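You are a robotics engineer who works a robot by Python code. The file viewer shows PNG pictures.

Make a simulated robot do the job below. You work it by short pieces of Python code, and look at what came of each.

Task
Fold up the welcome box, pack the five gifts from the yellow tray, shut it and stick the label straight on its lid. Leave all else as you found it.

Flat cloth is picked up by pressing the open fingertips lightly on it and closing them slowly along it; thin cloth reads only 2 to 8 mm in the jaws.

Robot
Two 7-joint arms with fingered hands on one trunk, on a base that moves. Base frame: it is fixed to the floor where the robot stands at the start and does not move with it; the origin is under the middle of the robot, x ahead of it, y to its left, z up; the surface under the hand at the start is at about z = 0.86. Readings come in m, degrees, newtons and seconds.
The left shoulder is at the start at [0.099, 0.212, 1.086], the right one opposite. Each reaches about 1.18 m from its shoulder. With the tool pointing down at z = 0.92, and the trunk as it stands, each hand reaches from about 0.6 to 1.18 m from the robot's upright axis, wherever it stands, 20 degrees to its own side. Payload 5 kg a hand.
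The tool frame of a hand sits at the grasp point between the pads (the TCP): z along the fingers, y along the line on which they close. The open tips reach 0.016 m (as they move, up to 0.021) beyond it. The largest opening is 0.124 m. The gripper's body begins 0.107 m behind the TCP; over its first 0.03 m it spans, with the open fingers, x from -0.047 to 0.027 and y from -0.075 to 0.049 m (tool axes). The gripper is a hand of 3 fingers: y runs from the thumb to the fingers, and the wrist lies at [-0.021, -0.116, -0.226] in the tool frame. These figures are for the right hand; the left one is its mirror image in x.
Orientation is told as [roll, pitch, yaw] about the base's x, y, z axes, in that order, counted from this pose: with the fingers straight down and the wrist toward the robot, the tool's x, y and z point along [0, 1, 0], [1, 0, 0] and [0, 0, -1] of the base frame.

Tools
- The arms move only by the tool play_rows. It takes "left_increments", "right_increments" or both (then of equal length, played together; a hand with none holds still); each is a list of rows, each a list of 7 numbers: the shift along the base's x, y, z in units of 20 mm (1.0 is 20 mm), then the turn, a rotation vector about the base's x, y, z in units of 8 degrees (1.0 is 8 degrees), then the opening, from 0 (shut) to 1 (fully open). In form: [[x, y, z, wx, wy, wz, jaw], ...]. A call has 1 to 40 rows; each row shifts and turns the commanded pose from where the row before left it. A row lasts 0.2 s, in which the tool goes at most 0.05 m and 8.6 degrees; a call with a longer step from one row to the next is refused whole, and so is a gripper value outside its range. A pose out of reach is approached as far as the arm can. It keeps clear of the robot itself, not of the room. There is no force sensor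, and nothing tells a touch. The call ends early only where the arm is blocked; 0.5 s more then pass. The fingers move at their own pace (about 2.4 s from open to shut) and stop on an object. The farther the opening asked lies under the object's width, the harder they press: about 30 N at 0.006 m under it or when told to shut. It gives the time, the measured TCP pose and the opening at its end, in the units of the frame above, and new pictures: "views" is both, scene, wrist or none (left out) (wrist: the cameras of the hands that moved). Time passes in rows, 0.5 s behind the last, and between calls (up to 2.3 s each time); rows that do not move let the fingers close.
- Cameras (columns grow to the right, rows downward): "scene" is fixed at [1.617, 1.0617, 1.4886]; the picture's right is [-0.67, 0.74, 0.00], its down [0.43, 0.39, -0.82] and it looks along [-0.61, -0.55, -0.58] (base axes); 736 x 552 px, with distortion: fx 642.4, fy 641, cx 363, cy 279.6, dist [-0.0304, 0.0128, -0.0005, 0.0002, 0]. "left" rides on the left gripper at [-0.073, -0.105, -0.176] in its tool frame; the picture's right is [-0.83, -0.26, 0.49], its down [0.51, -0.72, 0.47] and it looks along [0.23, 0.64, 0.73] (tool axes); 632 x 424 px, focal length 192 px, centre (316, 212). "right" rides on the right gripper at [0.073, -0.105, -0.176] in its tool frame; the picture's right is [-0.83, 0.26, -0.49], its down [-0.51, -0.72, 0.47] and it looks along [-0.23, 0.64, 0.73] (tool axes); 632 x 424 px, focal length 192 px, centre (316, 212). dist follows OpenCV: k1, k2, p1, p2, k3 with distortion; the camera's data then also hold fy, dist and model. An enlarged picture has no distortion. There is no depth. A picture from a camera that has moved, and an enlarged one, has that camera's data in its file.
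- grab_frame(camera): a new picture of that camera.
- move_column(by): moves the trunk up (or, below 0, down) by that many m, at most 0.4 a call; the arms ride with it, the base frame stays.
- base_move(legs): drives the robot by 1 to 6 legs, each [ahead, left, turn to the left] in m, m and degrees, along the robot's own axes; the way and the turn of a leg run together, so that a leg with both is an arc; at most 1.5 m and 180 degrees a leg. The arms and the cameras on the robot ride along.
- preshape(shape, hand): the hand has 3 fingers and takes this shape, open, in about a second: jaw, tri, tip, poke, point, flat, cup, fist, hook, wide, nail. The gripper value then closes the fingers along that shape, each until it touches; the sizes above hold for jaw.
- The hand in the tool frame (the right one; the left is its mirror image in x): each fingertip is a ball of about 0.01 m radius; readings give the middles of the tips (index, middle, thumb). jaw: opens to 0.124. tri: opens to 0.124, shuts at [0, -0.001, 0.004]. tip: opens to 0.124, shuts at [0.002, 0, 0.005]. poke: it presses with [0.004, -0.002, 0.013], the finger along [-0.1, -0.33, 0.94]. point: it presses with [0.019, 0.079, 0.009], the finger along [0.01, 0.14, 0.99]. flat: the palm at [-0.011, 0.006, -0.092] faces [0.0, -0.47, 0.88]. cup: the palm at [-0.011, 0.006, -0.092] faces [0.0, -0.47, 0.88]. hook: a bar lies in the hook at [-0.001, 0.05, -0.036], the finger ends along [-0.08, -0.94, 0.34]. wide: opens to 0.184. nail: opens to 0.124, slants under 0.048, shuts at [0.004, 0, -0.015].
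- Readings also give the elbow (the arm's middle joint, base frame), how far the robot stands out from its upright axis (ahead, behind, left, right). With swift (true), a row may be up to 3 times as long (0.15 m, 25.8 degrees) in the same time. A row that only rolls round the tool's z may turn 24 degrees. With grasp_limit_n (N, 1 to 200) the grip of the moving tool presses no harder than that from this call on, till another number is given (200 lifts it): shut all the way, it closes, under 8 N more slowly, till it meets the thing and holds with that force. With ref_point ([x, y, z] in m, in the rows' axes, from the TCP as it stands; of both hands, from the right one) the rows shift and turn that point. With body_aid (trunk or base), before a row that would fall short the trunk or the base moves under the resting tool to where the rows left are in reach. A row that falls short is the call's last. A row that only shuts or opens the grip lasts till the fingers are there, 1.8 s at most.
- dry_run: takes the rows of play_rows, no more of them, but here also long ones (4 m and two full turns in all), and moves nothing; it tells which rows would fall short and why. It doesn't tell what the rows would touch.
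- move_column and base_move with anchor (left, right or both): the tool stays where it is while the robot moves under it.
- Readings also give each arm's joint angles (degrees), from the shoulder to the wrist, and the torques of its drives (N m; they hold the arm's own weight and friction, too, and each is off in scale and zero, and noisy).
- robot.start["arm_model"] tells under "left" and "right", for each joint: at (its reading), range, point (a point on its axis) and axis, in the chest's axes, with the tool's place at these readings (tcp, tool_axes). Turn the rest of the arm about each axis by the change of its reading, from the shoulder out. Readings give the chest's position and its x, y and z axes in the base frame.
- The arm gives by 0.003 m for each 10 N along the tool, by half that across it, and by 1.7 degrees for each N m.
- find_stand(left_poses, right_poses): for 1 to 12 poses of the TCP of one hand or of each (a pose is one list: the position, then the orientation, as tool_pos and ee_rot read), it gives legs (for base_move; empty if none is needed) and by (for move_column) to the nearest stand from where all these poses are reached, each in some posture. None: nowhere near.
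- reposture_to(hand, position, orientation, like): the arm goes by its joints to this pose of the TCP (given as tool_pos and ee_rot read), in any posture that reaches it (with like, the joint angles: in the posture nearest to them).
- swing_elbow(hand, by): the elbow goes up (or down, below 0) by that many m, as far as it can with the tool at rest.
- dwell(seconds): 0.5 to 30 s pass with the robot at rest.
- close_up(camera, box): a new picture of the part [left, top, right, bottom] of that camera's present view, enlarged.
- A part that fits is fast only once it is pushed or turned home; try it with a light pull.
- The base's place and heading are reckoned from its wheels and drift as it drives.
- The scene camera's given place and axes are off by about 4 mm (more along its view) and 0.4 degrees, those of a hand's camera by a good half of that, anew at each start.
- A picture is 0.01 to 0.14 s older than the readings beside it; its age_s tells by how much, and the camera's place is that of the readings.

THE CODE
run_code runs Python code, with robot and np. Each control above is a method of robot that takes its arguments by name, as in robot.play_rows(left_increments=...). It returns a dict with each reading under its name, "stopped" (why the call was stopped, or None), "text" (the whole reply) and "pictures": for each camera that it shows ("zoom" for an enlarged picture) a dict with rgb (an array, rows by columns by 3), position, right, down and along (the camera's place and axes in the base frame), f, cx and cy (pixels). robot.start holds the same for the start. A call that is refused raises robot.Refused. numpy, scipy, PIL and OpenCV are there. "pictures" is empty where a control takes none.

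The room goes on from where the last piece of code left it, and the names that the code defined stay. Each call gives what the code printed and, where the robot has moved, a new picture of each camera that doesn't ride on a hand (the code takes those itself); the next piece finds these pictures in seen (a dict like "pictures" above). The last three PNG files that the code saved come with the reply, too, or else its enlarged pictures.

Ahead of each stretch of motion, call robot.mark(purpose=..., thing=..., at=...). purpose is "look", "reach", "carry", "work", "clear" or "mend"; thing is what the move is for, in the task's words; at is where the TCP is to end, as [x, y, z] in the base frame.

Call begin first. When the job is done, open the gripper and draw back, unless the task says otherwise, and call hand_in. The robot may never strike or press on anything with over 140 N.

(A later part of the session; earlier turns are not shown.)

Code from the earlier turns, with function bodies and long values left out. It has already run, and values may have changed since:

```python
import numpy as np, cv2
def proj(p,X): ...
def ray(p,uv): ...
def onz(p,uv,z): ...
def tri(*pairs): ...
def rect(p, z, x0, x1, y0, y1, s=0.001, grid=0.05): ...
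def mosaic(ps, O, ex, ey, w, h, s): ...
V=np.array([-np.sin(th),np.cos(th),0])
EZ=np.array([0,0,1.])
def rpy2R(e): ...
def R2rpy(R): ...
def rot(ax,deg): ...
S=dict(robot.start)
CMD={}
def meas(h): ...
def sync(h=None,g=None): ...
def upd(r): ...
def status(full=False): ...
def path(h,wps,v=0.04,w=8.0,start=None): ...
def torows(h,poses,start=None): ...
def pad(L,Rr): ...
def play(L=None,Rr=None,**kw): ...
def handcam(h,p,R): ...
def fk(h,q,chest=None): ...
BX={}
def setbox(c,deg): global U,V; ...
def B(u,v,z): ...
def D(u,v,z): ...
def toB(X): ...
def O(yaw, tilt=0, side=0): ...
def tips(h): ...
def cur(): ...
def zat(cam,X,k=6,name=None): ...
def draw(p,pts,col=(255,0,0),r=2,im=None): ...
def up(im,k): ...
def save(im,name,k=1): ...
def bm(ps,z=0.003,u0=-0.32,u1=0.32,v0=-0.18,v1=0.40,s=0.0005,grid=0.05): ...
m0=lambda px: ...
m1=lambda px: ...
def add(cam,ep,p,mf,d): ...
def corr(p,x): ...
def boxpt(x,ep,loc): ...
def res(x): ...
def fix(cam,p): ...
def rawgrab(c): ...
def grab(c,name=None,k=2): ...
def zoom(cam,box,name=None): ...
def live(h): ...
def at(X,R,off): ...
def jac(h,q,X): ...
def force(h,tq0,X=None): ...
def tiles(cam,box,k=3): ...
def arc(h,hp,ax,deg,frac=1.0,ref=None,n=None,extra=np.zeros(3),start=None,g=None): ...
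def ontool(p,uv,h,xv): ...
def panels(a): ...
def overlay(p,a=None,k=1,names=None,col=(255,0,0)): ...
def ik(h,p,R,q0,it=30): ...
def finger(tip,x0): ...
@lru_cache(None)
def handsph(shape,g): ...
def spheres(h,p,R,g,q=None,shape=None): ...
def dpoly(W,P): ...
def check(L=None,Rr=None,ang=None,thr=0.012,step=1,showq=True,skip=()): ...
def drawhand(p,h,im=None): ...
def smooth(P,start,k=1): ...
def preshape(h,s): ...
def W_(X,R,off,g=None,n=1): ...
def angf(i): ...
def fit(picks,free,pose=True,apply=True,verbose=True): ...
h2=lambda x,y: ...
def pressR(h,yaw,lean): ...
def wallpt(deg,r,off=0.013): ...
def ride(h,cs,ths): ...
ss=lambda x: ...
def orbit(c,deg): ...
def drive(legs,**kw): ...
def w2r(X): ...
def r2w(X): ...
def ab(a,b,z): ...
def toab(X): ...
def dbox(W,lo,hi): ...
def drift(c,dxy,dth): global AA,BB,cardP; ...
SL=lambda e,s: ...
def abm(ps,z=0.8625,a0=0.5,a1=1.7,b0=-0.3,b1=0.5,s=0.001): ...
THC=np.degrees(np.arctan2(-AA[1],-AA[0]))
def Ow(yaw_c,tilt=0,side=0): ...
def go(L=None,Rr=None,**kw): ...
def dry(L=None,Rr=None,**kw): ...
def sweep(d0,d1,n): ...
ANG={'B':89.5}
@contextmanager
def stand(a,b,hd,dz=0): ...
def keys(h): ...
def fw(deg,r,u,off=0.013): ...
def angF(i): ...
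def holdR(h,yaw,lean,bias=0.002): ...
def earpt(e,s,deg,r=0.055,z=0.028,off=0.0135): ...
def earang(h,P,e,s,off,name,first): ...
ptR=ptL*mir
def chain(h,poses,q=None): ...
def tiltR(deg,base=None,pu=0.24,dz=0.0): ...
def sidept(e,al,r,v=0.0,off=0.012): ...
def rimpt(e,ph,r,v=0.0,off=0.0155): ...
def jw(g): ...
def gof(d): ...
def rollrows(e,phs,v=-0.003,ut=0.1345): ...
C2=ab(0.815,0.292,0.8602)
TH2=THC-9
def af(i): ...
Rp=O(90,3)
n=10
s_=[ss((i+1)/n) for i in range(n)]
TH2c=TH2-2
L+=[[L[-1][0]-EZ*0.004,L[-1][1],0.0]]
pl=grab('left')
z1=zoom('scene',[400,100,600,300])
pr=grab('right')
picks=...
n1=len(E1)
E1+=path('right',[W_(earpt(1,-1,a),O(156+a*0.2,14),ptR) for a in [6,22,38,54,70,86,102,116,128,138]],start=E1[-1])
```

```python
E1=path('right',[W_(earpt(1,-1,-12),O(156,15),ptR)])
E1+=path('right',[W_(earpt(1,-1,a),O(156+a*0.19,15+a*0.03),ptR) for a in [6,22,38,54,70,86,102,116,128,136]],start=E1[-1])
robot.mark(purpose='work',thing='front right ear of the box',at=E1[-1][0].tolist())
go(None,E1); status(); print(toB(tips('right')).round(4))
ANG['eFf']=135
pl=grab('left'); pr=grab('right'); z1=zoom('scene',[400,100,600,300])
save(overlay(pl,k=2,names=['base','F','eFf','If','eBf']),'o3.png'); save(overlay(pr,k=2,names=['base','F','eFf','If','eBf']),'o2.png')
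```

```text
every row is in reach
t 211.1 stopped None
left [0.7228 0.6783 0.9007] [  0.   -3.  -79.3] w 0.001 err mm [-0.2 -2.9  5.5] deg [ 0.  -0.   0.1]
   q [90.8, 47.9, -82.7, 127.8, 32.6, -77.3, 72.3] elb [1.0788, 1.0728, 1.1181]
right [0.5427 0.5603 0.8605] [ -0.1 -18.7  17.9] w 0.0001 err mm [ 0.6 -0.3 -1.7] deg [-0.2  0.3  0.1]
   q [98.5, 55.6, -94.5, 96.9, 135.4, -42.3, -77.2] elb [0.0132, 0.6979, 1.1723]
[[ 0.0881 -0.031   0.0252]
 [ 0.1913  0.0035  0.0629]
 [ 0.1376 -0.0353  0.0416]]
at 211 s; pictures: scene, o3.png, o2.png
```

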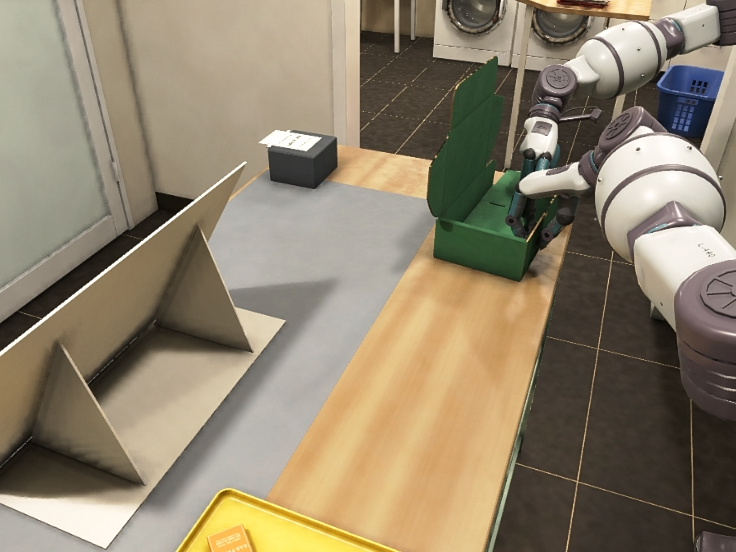

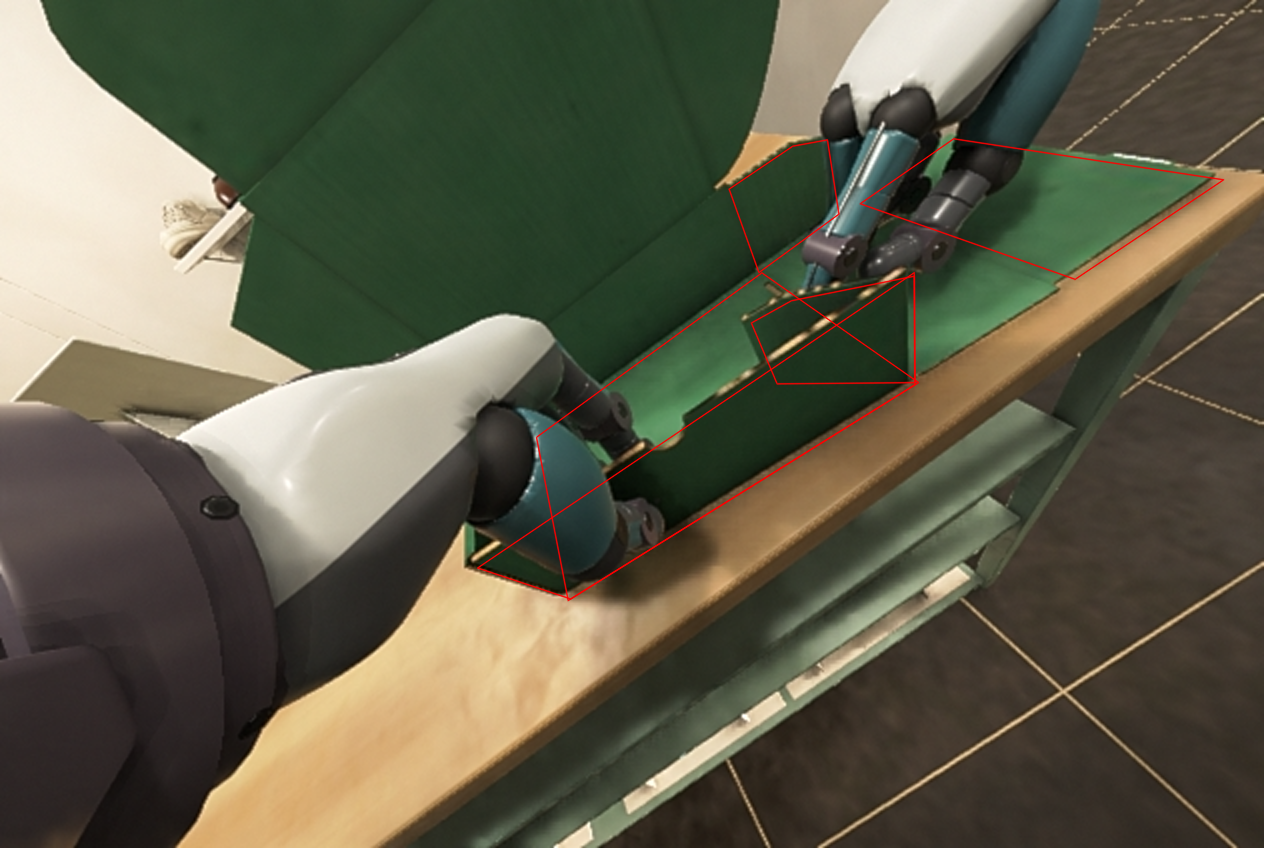

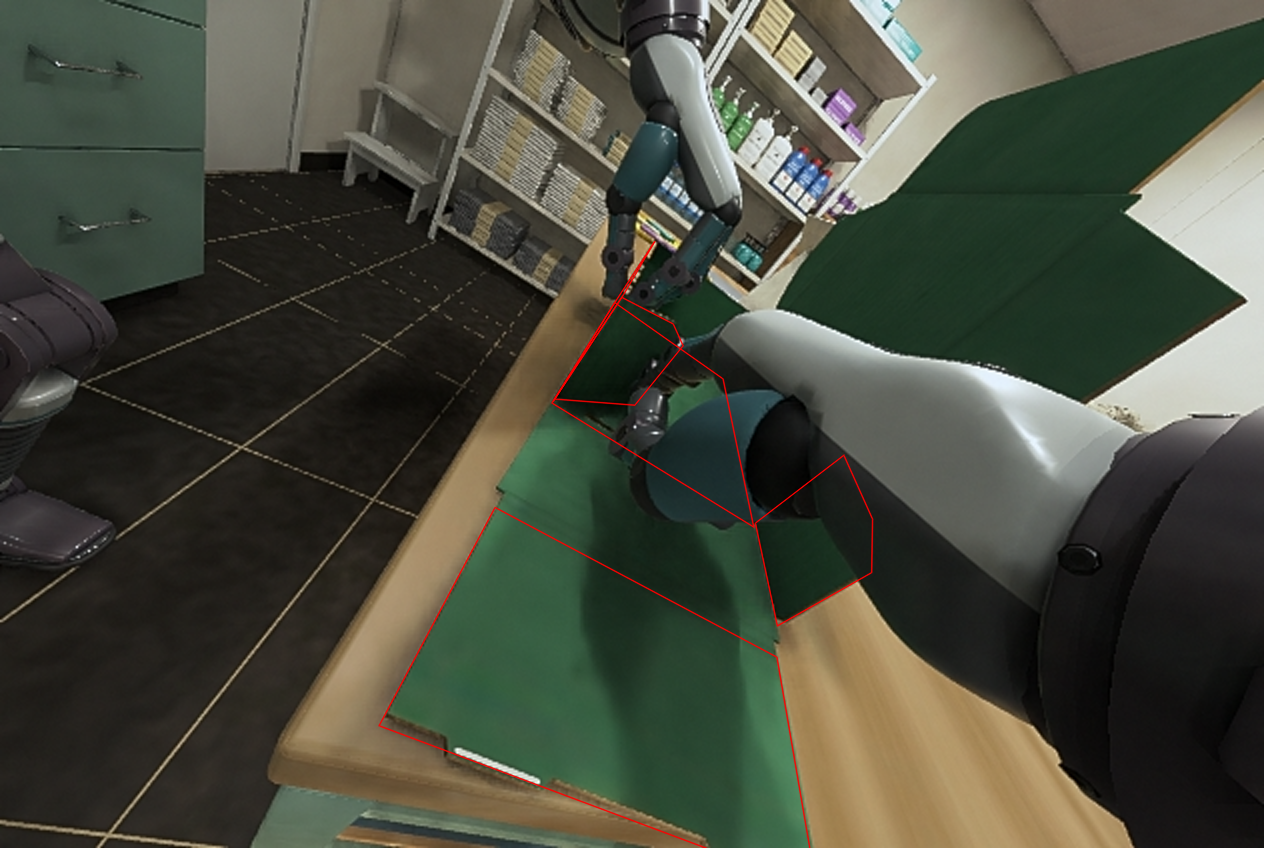

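```python
T1=path('right',[W_(earpt(1,-1,125,z=0.06),O(182,19),ptR,n=1),W_(earpt(1,-1,112,z=0.10),O(182,20),ptR,n=2),W_(B(0.215,0.01,0.10),O(184,25),ptR),W_(B(0.238,0.095,0.045),O(188,28),ptR),W_(earpt(1,1,-6),O(190,28),ptR,n=2)])
T1=T1[:2]+smooth(T1[2:],T1[1])
E2=path('right',[W_(earpt(1,1,a),O(190-a*0.28,28-a*0.04),ptR) for a in [8,22,38,54,70,86,102,116,128,137]],start=T1[-1])
ALL=T1+E2; f2=earang('right',ALL,1,1,ptR,'eBf',len(T1))
check(None,ALL,ang=lambda i:dict(f2(i),eFf=90 if i>2 else 135),thr=0.008,skip=['F'])
robot.mark(purpose='work',thing='back right ear of the box',at=ALL[-1][0].tolist())
go(None,ALL); status(); print(toB(tips('right')).round(4))
ANG.update(eFf=90,eBf=135)
pl=grab('left'); pr=grab('right'); z1=zoom('scene',[400,100,600,300])
save(overlay(pl,k=2,names=['base','F','eFf','If','eBf','df']),'o3.png'); save(overlay(pr,k=2,names=['base','F','eFf','If','eBf','df']),'o2.png')
```

```text
('right', 'eFf') rows 0-20 min 3 mm at 20 th2 ['idx3', 'th2']
('right', 'eBf') rows 10-20 min -1 mm at 18 idx2 ['idx2']
right 21 q [ 110.   59. -113.  108.  113.   -6.  -37.] elbowB [ 0.6552 -0.3002  0.3594]
every row is in reach
t 216.4 stopped None
left [0.7223 0.6788 0.9004] [  0.1  -2.9 -79.5] w 0.0004 err mm [-0.7 -2.4  5.2] deg [ 0.1 -0.1 -0.1]
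   q [90.6, 47.9, -82.9, 127.7, 32.5, -77.0, 72.3] elb [1.0782, 1.0705, 1.123]
right [0.5509 0.5375 0.8578] [ -0.1 -22.6 -12.2] w 0.0001 err mm [ 0.1  0.4 -0.1] deg [-0.1 -0.1  0.2]
   q [105.5, 59.3, -108.3, 107.5, 107.1, -8.2, -33.0] elb [-0.0165, 0.7087, 1.2069]
[[0.0874 0.031  0.0274]
 [0.1965 0.0089 0.058 ]
 [0.1294 0.0028 0.0405]]
at 216 s; pictures: scene, o3.png, o2.png
```

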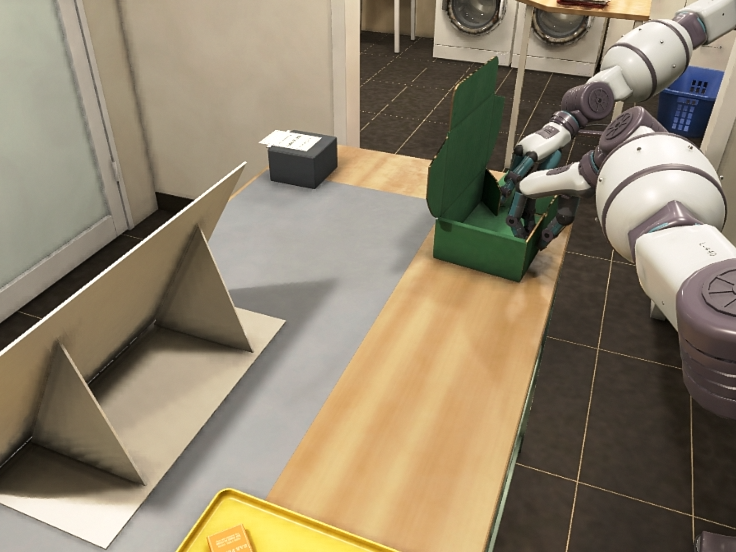

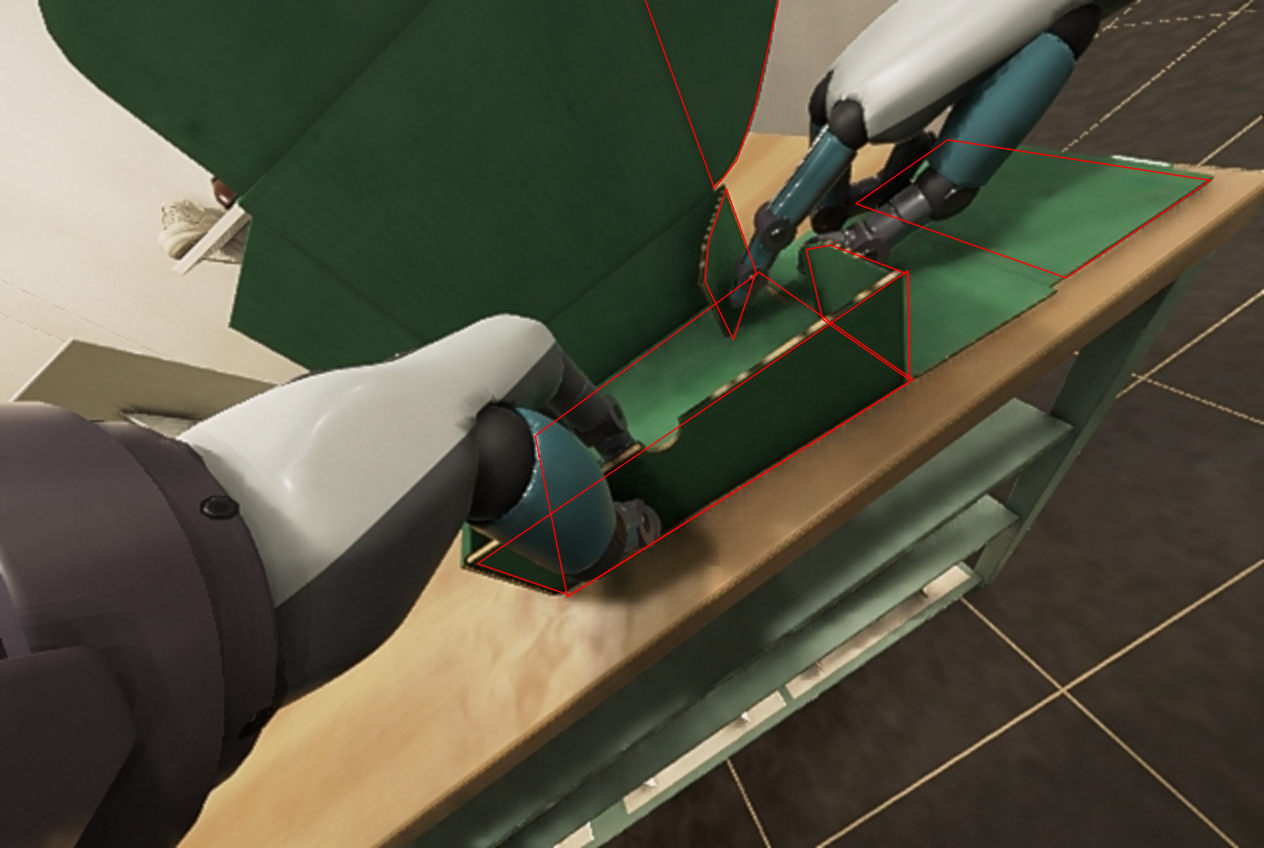

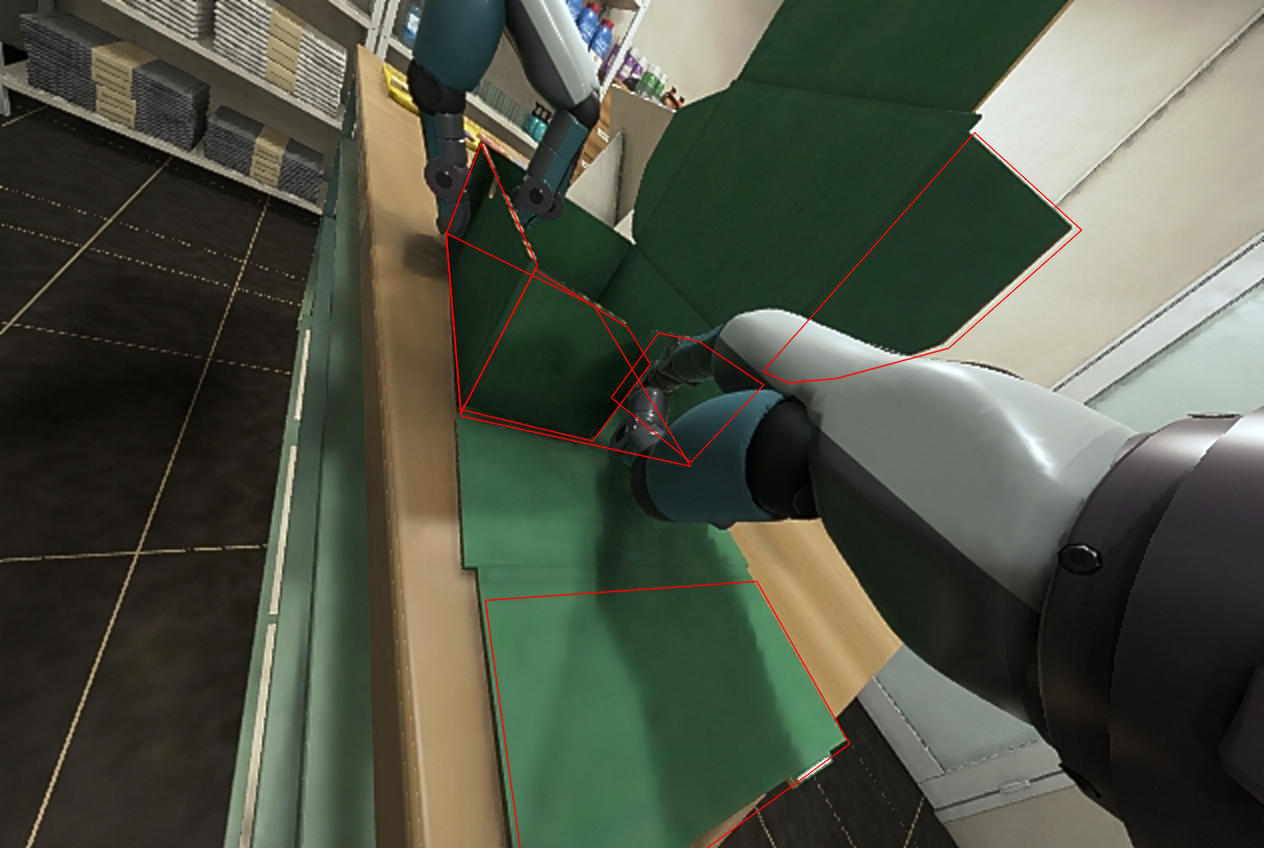

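```python
LH0=list(CMD['left'])
def tiltL(deg,dz=0.0):
    p,R,g=LH0; M=rot(V,-deg); h=B(-0.124,0,0); return [h+M@(p+EZ*dz-h),M@R,g]
vv=-0.015
X1=path('right',[W_(earpt(1,1,126,z=0.06),O(154,22),ptR,n=1),W_(earpt(1,1,112,z=0.105),O(157,23),ptR,n=2),W_(B(0.23,-0.005,0.125),O(170,29),ptR),W_(B(0.315,vv,0.085),O(180,35),ptR),W_(B(0.312,vv,0.012),O(180,36),ptR)])
X1=X1[:2]+smooth(X1[2:],X1[1])
LX=[LH0]*(len(X1)-4)+[tiltL(d,0.005*min(1,d/2)) for d in(1.2,3.2,5.5,7)]
X2=path('right',[W_(B(0.272,vv,0.013),O(180,36),ptR,n=2),W_(sidept(1,13,0.137,vv),O(180,37),ptR),W_(sidept(1,23,0.128,vv),O(180,38),ptR,n=2),W_(sidept(1,35,0.12,vv),O(180,39),ptR,n=1),W_(sidept(1,47,0.114,vv),O(180,40),ptR,n=1),W_(sidept(1,57,0.111,vv),O(180,41),ptR,n=1)],start=X1[-1])
X3=path('right',[W_(sidept(1,69,0.11,vv),O(180,42),ptR),W_(sidept(1,80,0.113,vv),O(180,42),ptR),W_(rimpt(1,5,0.04,vv),O(180,42),ptR)],start=X2[-1])
print(len(X1),len(X2),len(X3))
check(LX,X1,ang=dict(ANG,eBf=137),thr=0.008,skip=['F'])
check(None,X1+X2+X3,ang=dict(ANG,eBf=90),thr=0.008,skip=['F','If','Rf','Sf']); dry(None,X1+X2+X3)
```

```text
11 8 3
left 11 q [ 90.  52. -81. 129.  35. -69.  74.] elbowB [-0.5136 -0.3848  0.2713]
right 11 q [  84.   64.  -86.   74.  164.  -68. -112.] elbowB [ 0.6817 -0.3626  0.2803]
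('right', 'table') rows 12-12 min 5 mm at 12 idx3 ['idx3']
right 22 q [ 86.  60. -80.  92. 162. -51. -99.] elbowB [ 0.6601 -0.3319  0.2786]
every row is in reach
at 216 s; pictures: scene
```

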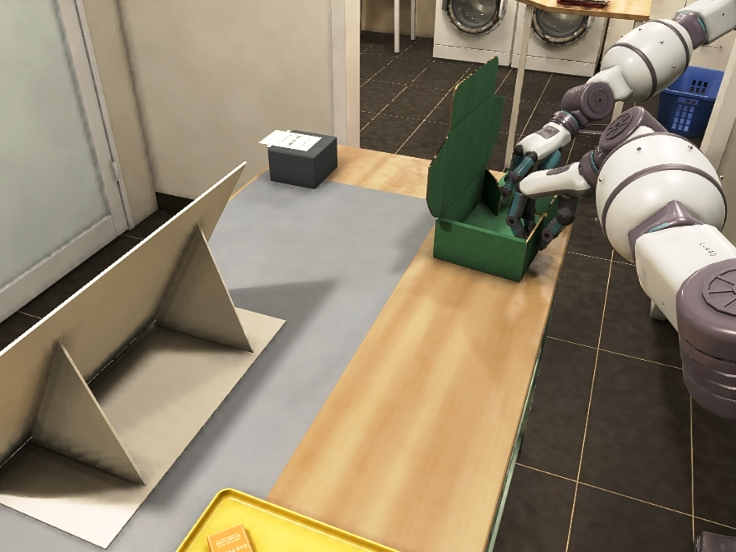

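```python
robot.mark(purpose='reach',thing='right side wall of the box',at=X1[-1][0].tolist())
go(LX,X1); status(); print(toB(tips('right')).round(4))
ANG.update(eBf=90)
pl=grab('left'); pr=grab('right')
save(overlay(pl,k=2,names=['base','F','eFf','If','eBf','df']),'o3.png'); save(overlay(pr,k=2,names=['base','F','eFf','If','eBf','df']),'o2.png')
```

```text
every row is in reach
t 219.8 stopped None
left [0.728  0.6822 0.9099] [ -6.7  -3.7 -79.2] w 0.0006 err mm [-0.3 -0.5  0.4] deg [-0.  -0.3 -0.2]
   q [89.1, 51.9, -80.4, 128.6, 34.8, -69.8, 73.2] elb [1.0891, 1.1039, 1.1261]
right [0.343  0.4866 0.8256] [ -0.4 -35.5  16. ] w 0.1192 err mm [ 1.6 -2.1 -0.3] deg [-0.4  0.4 -0.1]
   q [65.9, 61.0, -56.9, 74.7, 148.4, -71.2, -102.6] elb [-0.0525, 0.7801, 1.0818]
[[ 0.3114 -0.0136  0.0105]
 [ 0.4208  0.0183  0.0166]
 [ 0.362  -0.0185  0.012 ]]
at 220 s; pictures: scene, o3.png, o2.png
```

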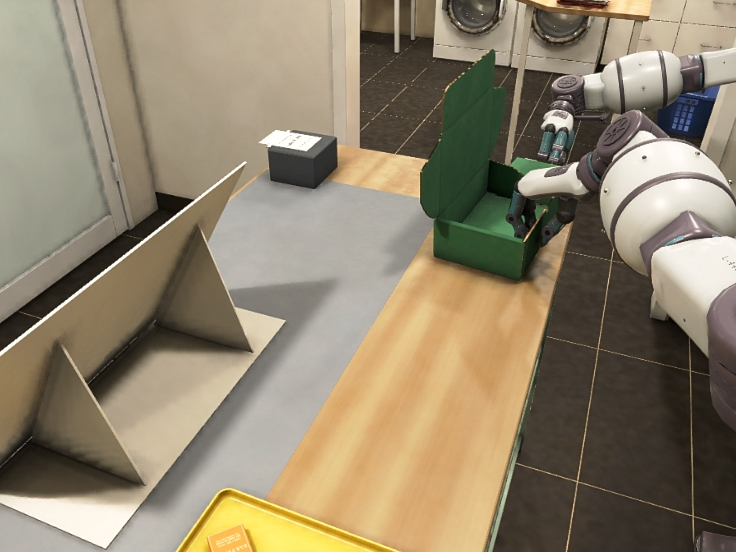

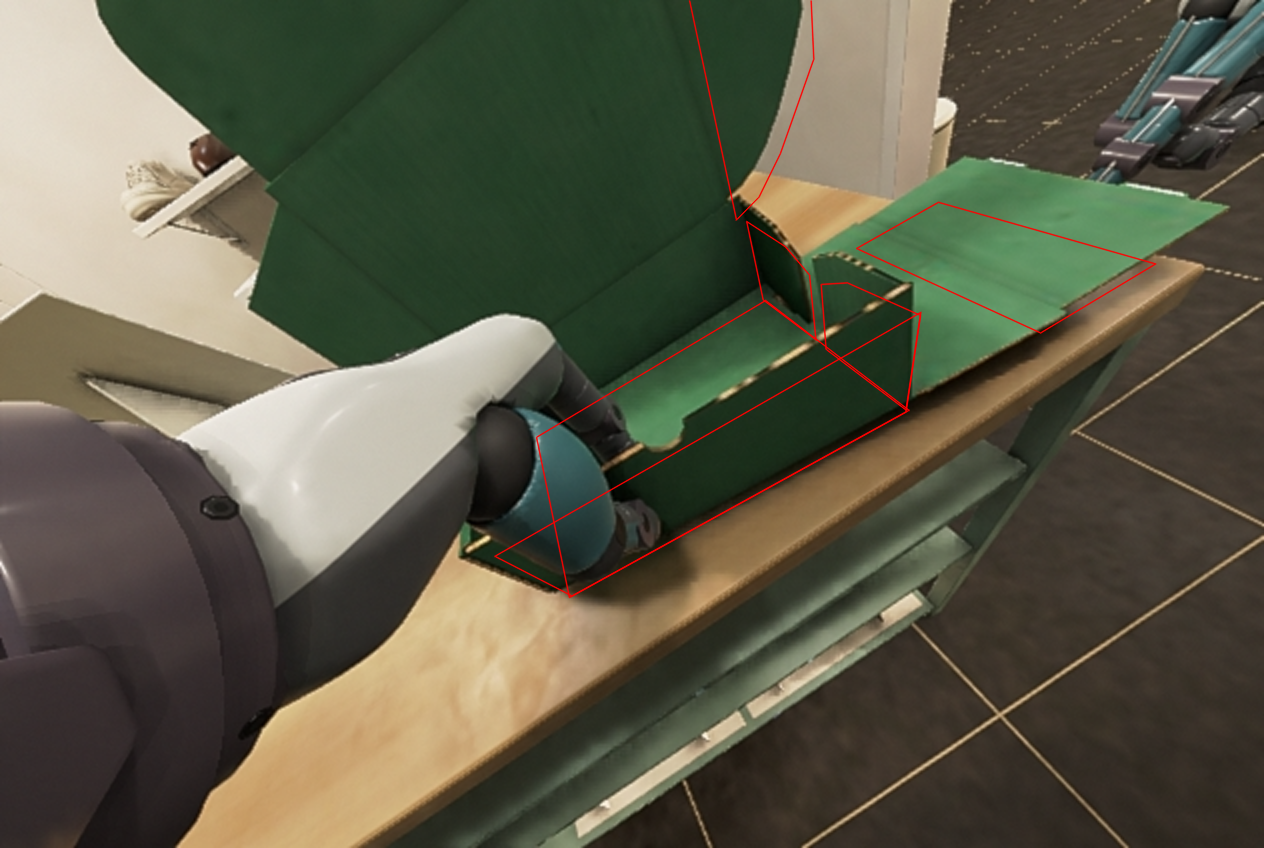

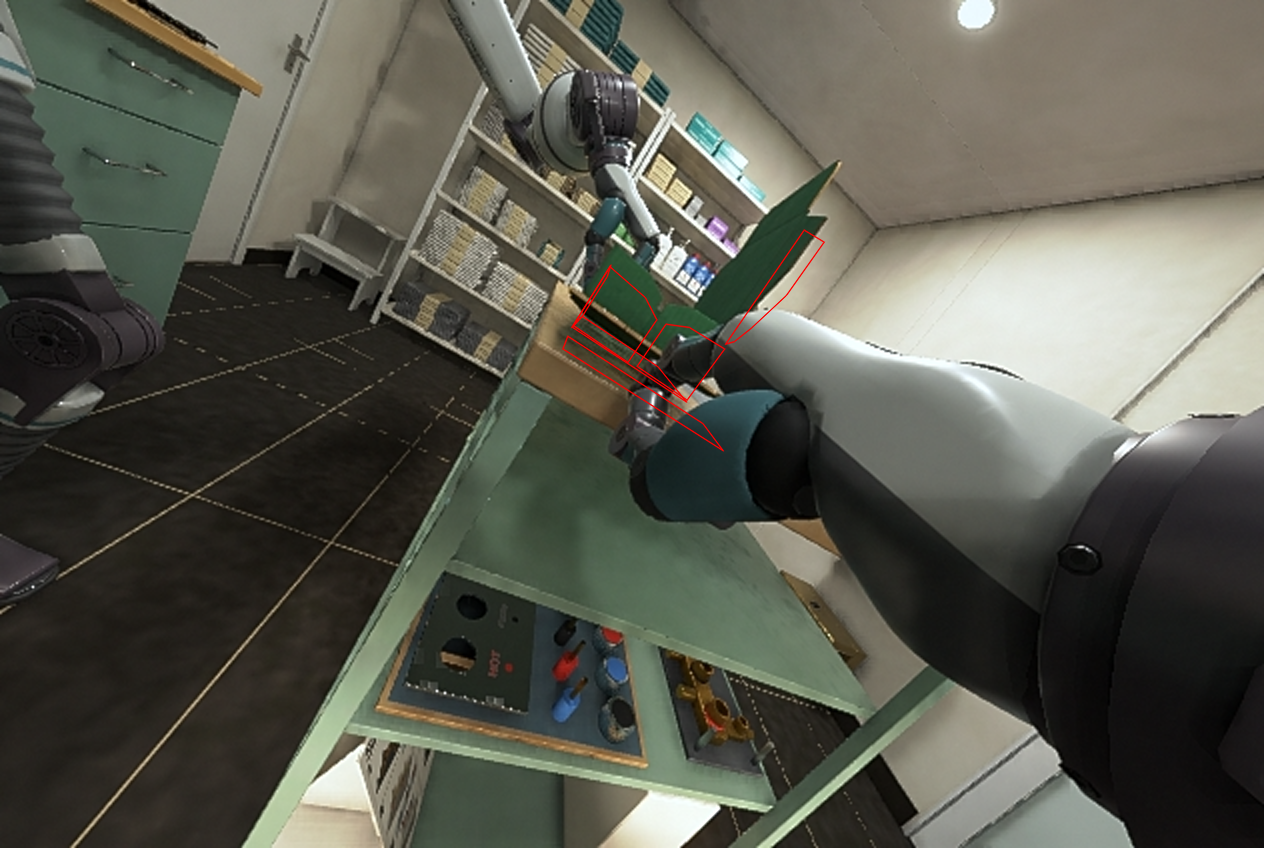

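```python
for px,v_ in[((1228,207),-0.073),((963,157),0.073)]:
    o,d=ray(pl,h2(*px)); ob=toB(o); db=toB(o+d)-ob; t=(0.279-ob[0])/db[0]; print((ob+t*db).round(4))
X2=path('right',[W_(B(0.295,vv,0.0165),O(180,36),ptR,n=1),W_(B(0.27,vv,0.0175),O(180,36),ptR,n=1),W_(sidept(1,14,0.137,vv),O(180,37),ptR),W_(sidept(1,23,0.128,vv),O(180,38),ptR,n=2),W_(sidept(1,35,0.12,vv),O(180,39),ptR,n=1),W_(sidept(1,47,0.114,vv),O(180,40),ptR,n=1),W_(sidept(1,57,0.111,vv),O(180,41),ptR,n=1)])
LX=[tiltL(d,0.005) for d in(7.5,7.5,6,4,2)]+[tiltL(0.3,0.002),tiltL(0,0)]
robot.mark(purpose='work',thing='right side wall of the box',at=X2[-1][0].tolist())
go(LX,X2); status(); print(toB(tips('right')).round(4))
ANG.update(Sf=56,Rf=3,If=3)
pl=grab('left'); pr=grab('right')
save(overlay(pl,k=2,names=['base','F','eFf','If','Sf','eBf','df']),'o3.png'); save(overlay(pr,k=2,names=['base','F','eFf','If','Sf','eBf','df']),'o2.png')
zr=zoom('right',[340,110,460,200],'z2.png')
```

```text
[ 0.279  -0.0862  0.0419]
[0.279  0.0556 0.0428]
every row is in reach
t 221.8 stopped None
left [0.723  0.6786 0.8983] [ -0.1  -3.  -79.5] w 0.0007 err mm [-0.  -2.6  3.1] deg [-0.   0.1 -0.1]
   q [90.1, 47.9, -82.3, 127.9, 32.4, -77.2, 72.0] elb [1.0717, 1.0728, 1.1166]
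right [0.4594 0.5224 0.899 ] [  0.1 -40.8  15.8] w 0.1192 err mm [-1.5 -0.3  0.8] deg [ 0.   0.2 -0. ]
   q [64.9, 57.6, -50.9, 87.4, 145.5, -62.0, -91.2] elb [-0.0342, 0.7767, 1.0634]
[[ 0.1943 -0.0158  0.0883]
 [ 0.3036  0.0162  0.0854]
 [ 0.2446 -0.0207  0.0865]]
at 222 s; pictures: scene, o3.png, o2.png, z2.png
```

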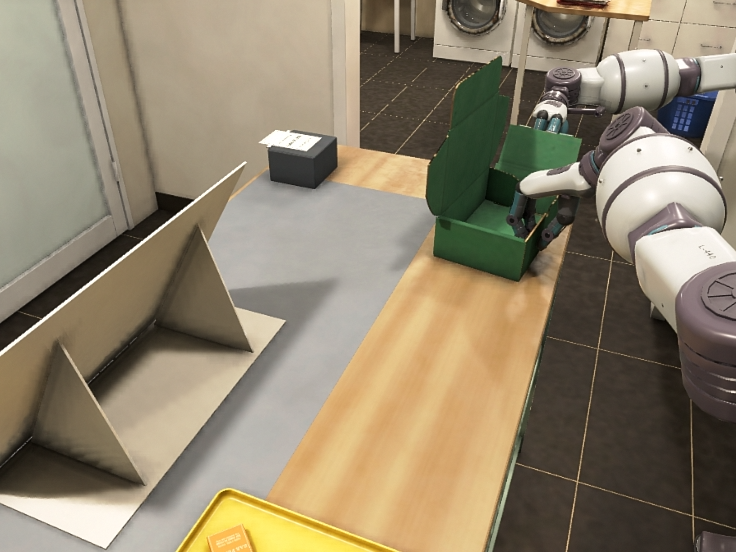

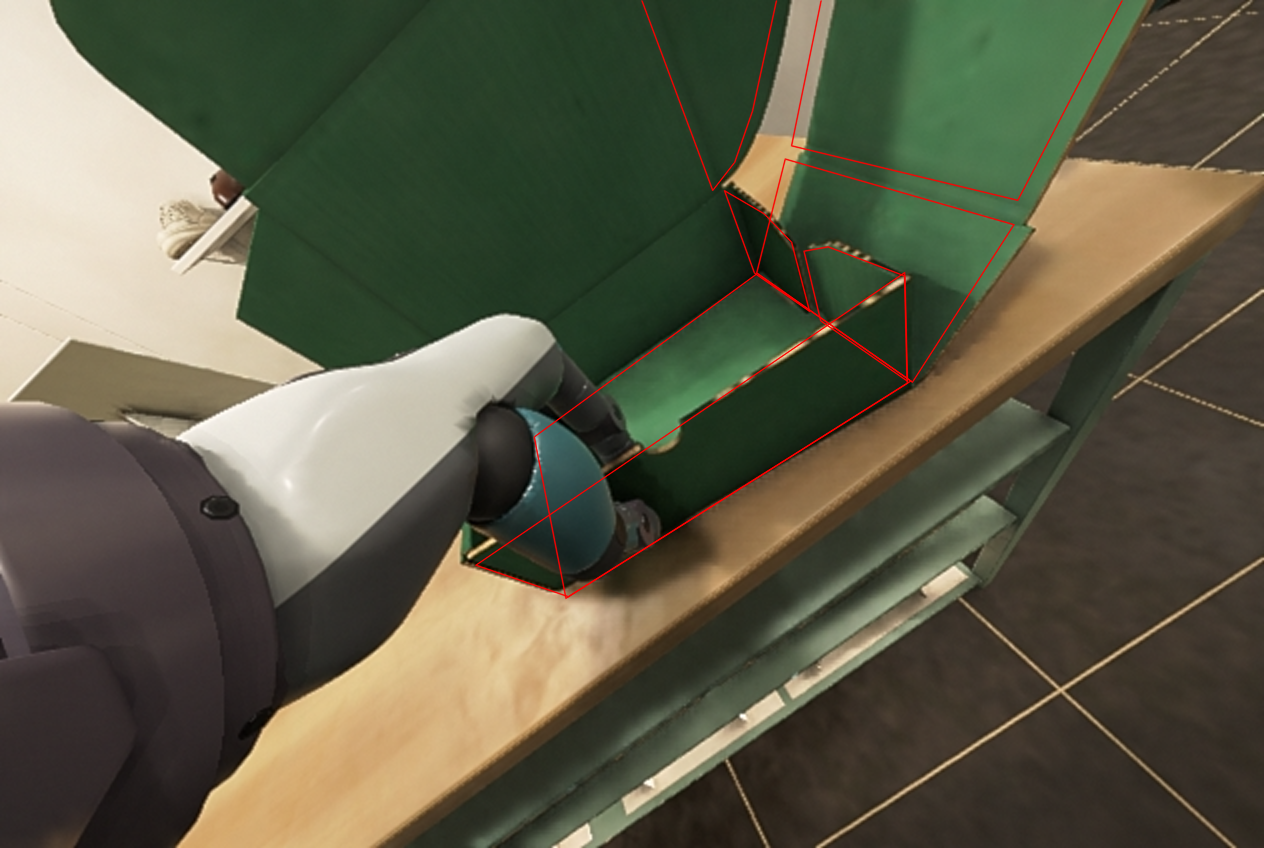

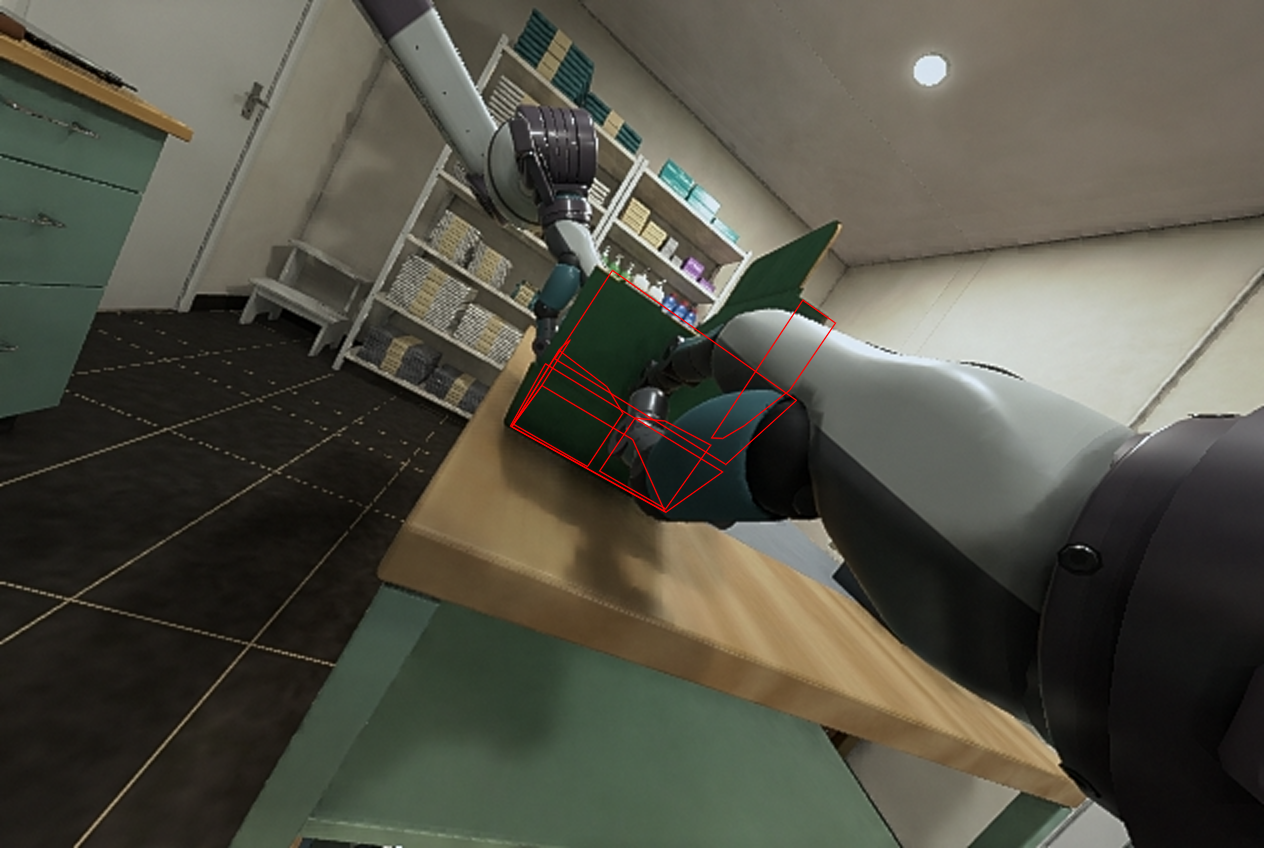

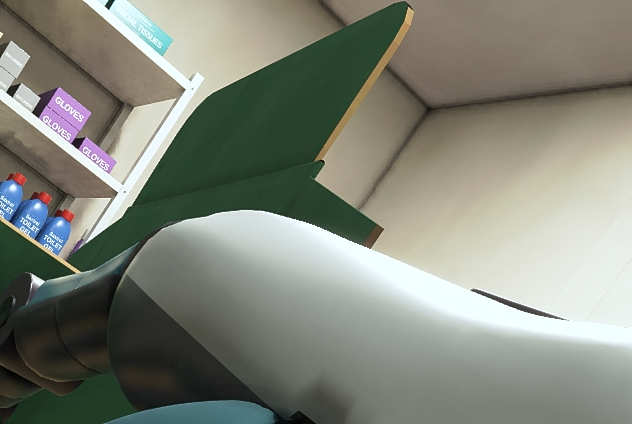

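```python
z1=zoom('scene',[400,100,600,300])
picks=[(pl,'dn',4,h2(237,318)),(pl,'F',2,h2(909,277)),(pl,'Sf',1,h2(1035,228)),(pl,'Sf',2,h2(800,152)),(pl,'Sf',0,h2(917,382)),(pr,'If',1,h2(602,266)),(zr,'df',4,np.array([378,226.])),(zr,'L',2,np.array([318,161.])),(pl,'L',3,h2(246,192)),(pl,'B',2,h2(724,185))]
fit(picks,['F','B','L','Sf','If'])
save(overlay(z1,k=2,names=['base','F','B','L','If','Sf','df','dn']),'o1.png')
print(panels(ANG)['df'].round(4))
```

```text
dxy,dth [-1.8 -1.9 -2. ] {'F': 90.4, 'B': 87.2, 'L': 6.9, 'Sf': 52.3, 'If': 9.8} res mm [ 1.4  2.1  0.2 -0.4 -1.3  0.1  0.8  2.1 -1.   1.8  0.   0.   2.4 -0.2  1.6 -1.4  0.4  5.   3.1 -3. ]
[[0.112  0.0824 0.0834]
 [0.132  0.082  0.0894]
 [0.152  0.0806 0.1083]
 [0.18   0.0778 0.1472]
 [0.18   0.0738 0.2031]
 [0.112  0.0721 0.227 ]]
at 222 s; pictures: o1.png
```

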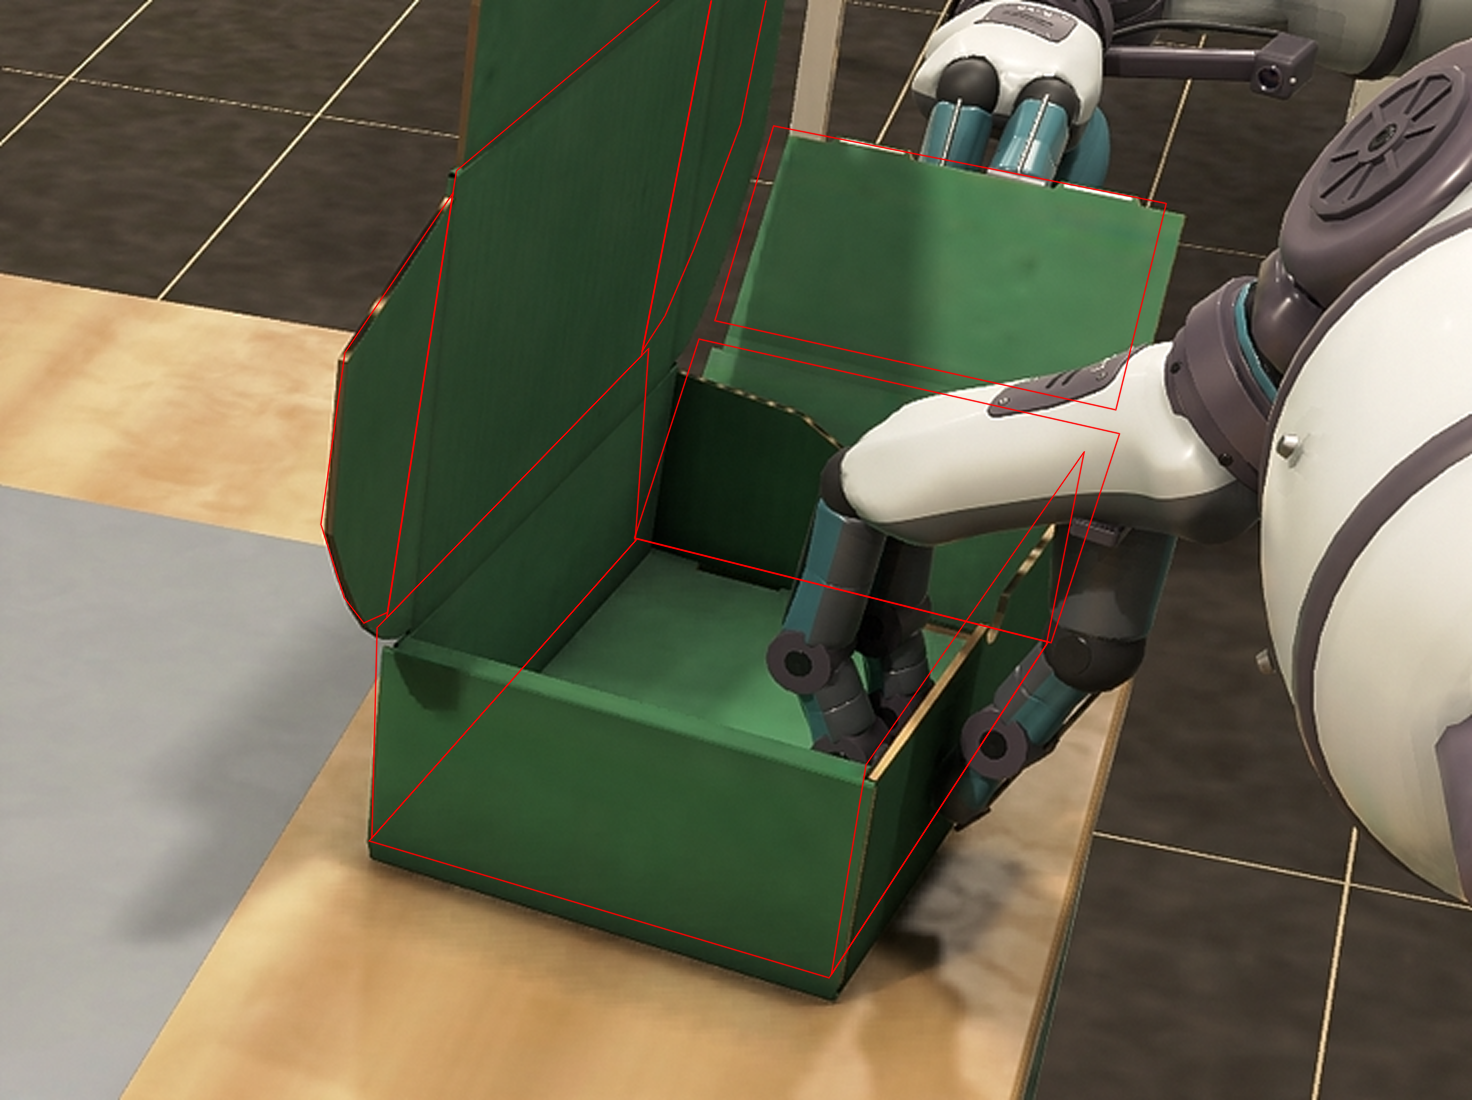

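```python
vv=-0.015
X3=path('right',[W_(sidept(1,69,0.11,vv),O(180,41),ptR),W_(sidept(1,80,0.113,vv),O(180,41),ptR),W_(rimpt(1,4,0.04,vv),O(180,41),ptR),W_(rimpt(1,22,0.042,vv),O(180,41),ptR)])
go(None,X3); print(toB(tips('right')).round(4))
pl=grab('left'); ANG.update(Sf=84,Rf=15,If=15)
save(overlay(pl,k=2,names=['base','F','eFf','If','Sf','eBf','df']),'o3.png')
z1=zoom('scene',[400,100,600,300],'z1.png')
```

```text
every row is in reach
[[ 0.1177 -0.0142  0.1294]
 [ 0.2271  0.0181  0.1237]
 [ 0.1683 -0.019   0.1251]]
at 223 s; pictures: scene, o3.png, z1.png
```

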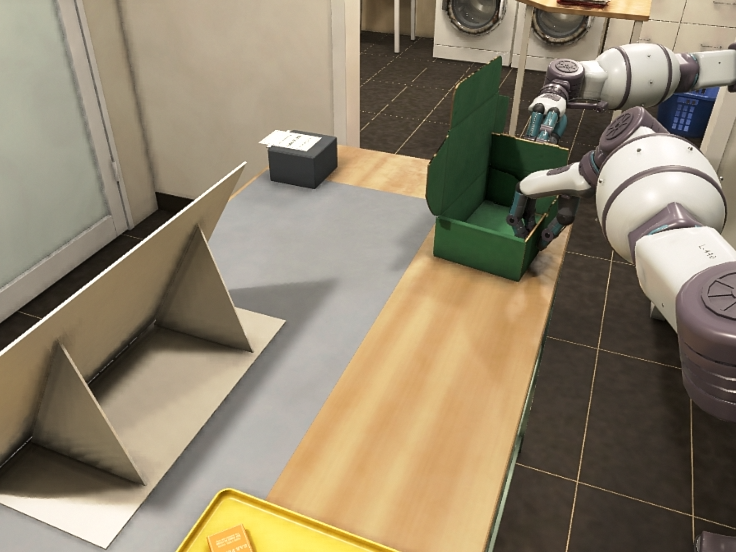

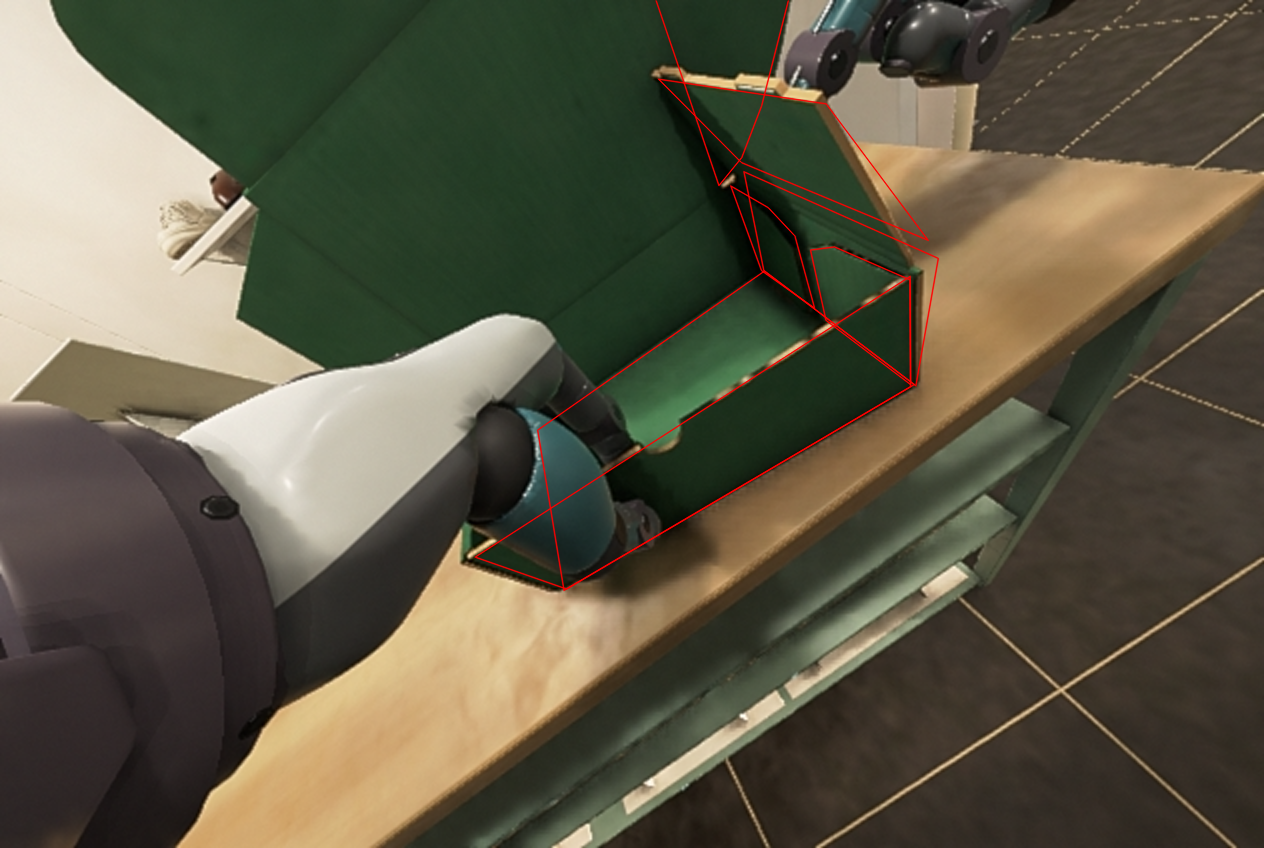

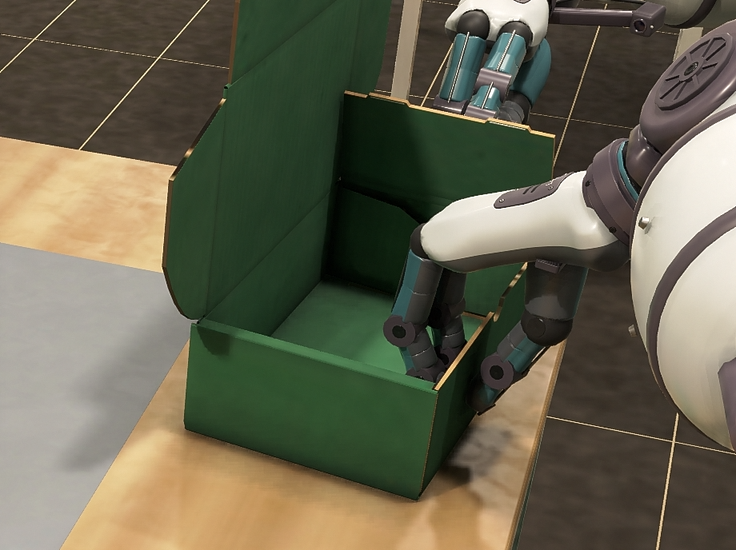

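```python
preshape('right','jaw'); print(toB(tips('right')).round(4))
rr=[]
for ph,g in[(26,0.93),(34,0.86),(44,0.79),(54,0.72),(64,0.65),(73,0.58),(82,0.51)]:
    T=np.interp(ph,[26,70,90],[41,39,35]); rr.append(W_(rimpt(1,ph,np.interp(ph,[0,90],[0.04,0.045]),0.0),O(180,T),jw(g),g))
Rr=path('right',rr+rollrows(1,[92,105,120,135,147,158,166],v=0.0))
phs=[26,34,44,54,64,73,82,92,105,120,135,147,158,166]
print(len(Rr),[round(float(p[2]),2) for p in Rr])
check(None,Rr,ang=lambda i:dict(ANG,Sf=90,Rf=phs[min(i,13)]/2,If=phs[min(i,13)]/2),thr=0.004,skip=['F']); dry(None,Rr)
```

```text
right jaw [[0.0103, 0.0705, 0.0028], [-0.0158, 0.0655, 0.005], [0.0023, -0.069, 0.0036]] 0.1154
[[ 0.1207 -0.0061  0.1216]
 [ 0.123   0.02    0.1167]
 [ 0.2253  0.0021  0.0293]]
14 [0.93, 0.86, 0.79, 0.72, 0.65, 0.58, 0.51, 0.44, 0.42, 0.38, 0.33, 0.28, 0.22, 0.18]
('right', 'If') rows 0-13 min -1 mm at 2 mid3 ['mid3']
('right', 'Sf') rows 7-13 min 2 mm at 12 th2 ['th2']
right 14 q [ 86.  47. -68. 101.  95. -61. -38.] elbowB [ 0.592  -0.247   0.2454]
every row is in reach
at 224 s; pictures: scene
```

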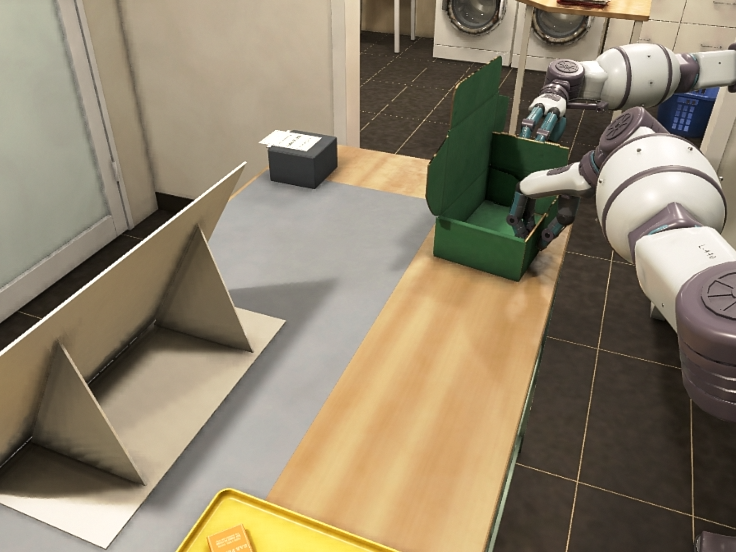

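```python
robot.mark(purpose='work',thing='inner panel of the right side wall',at=B(0.1175,0,0.04).tolist())
go(None,Rr[:11]); print(S['right_width'],toB(tips('right')).round(4))
pl=grab('left'); ANG.update(Sf=90,Rf=67,If=67)
save(overlay(pl,k=2,names=['base','If','Sf']),'o3.png')
```

```text
every row is in reach
0.054 [[ 0.0689 -0.0067  0.0636]
 [ 0.0669  0.018   0.0645]
 [ 0.1389  0.0006  0.0488]]
at 227 s; pictures: scene, o3.png
```

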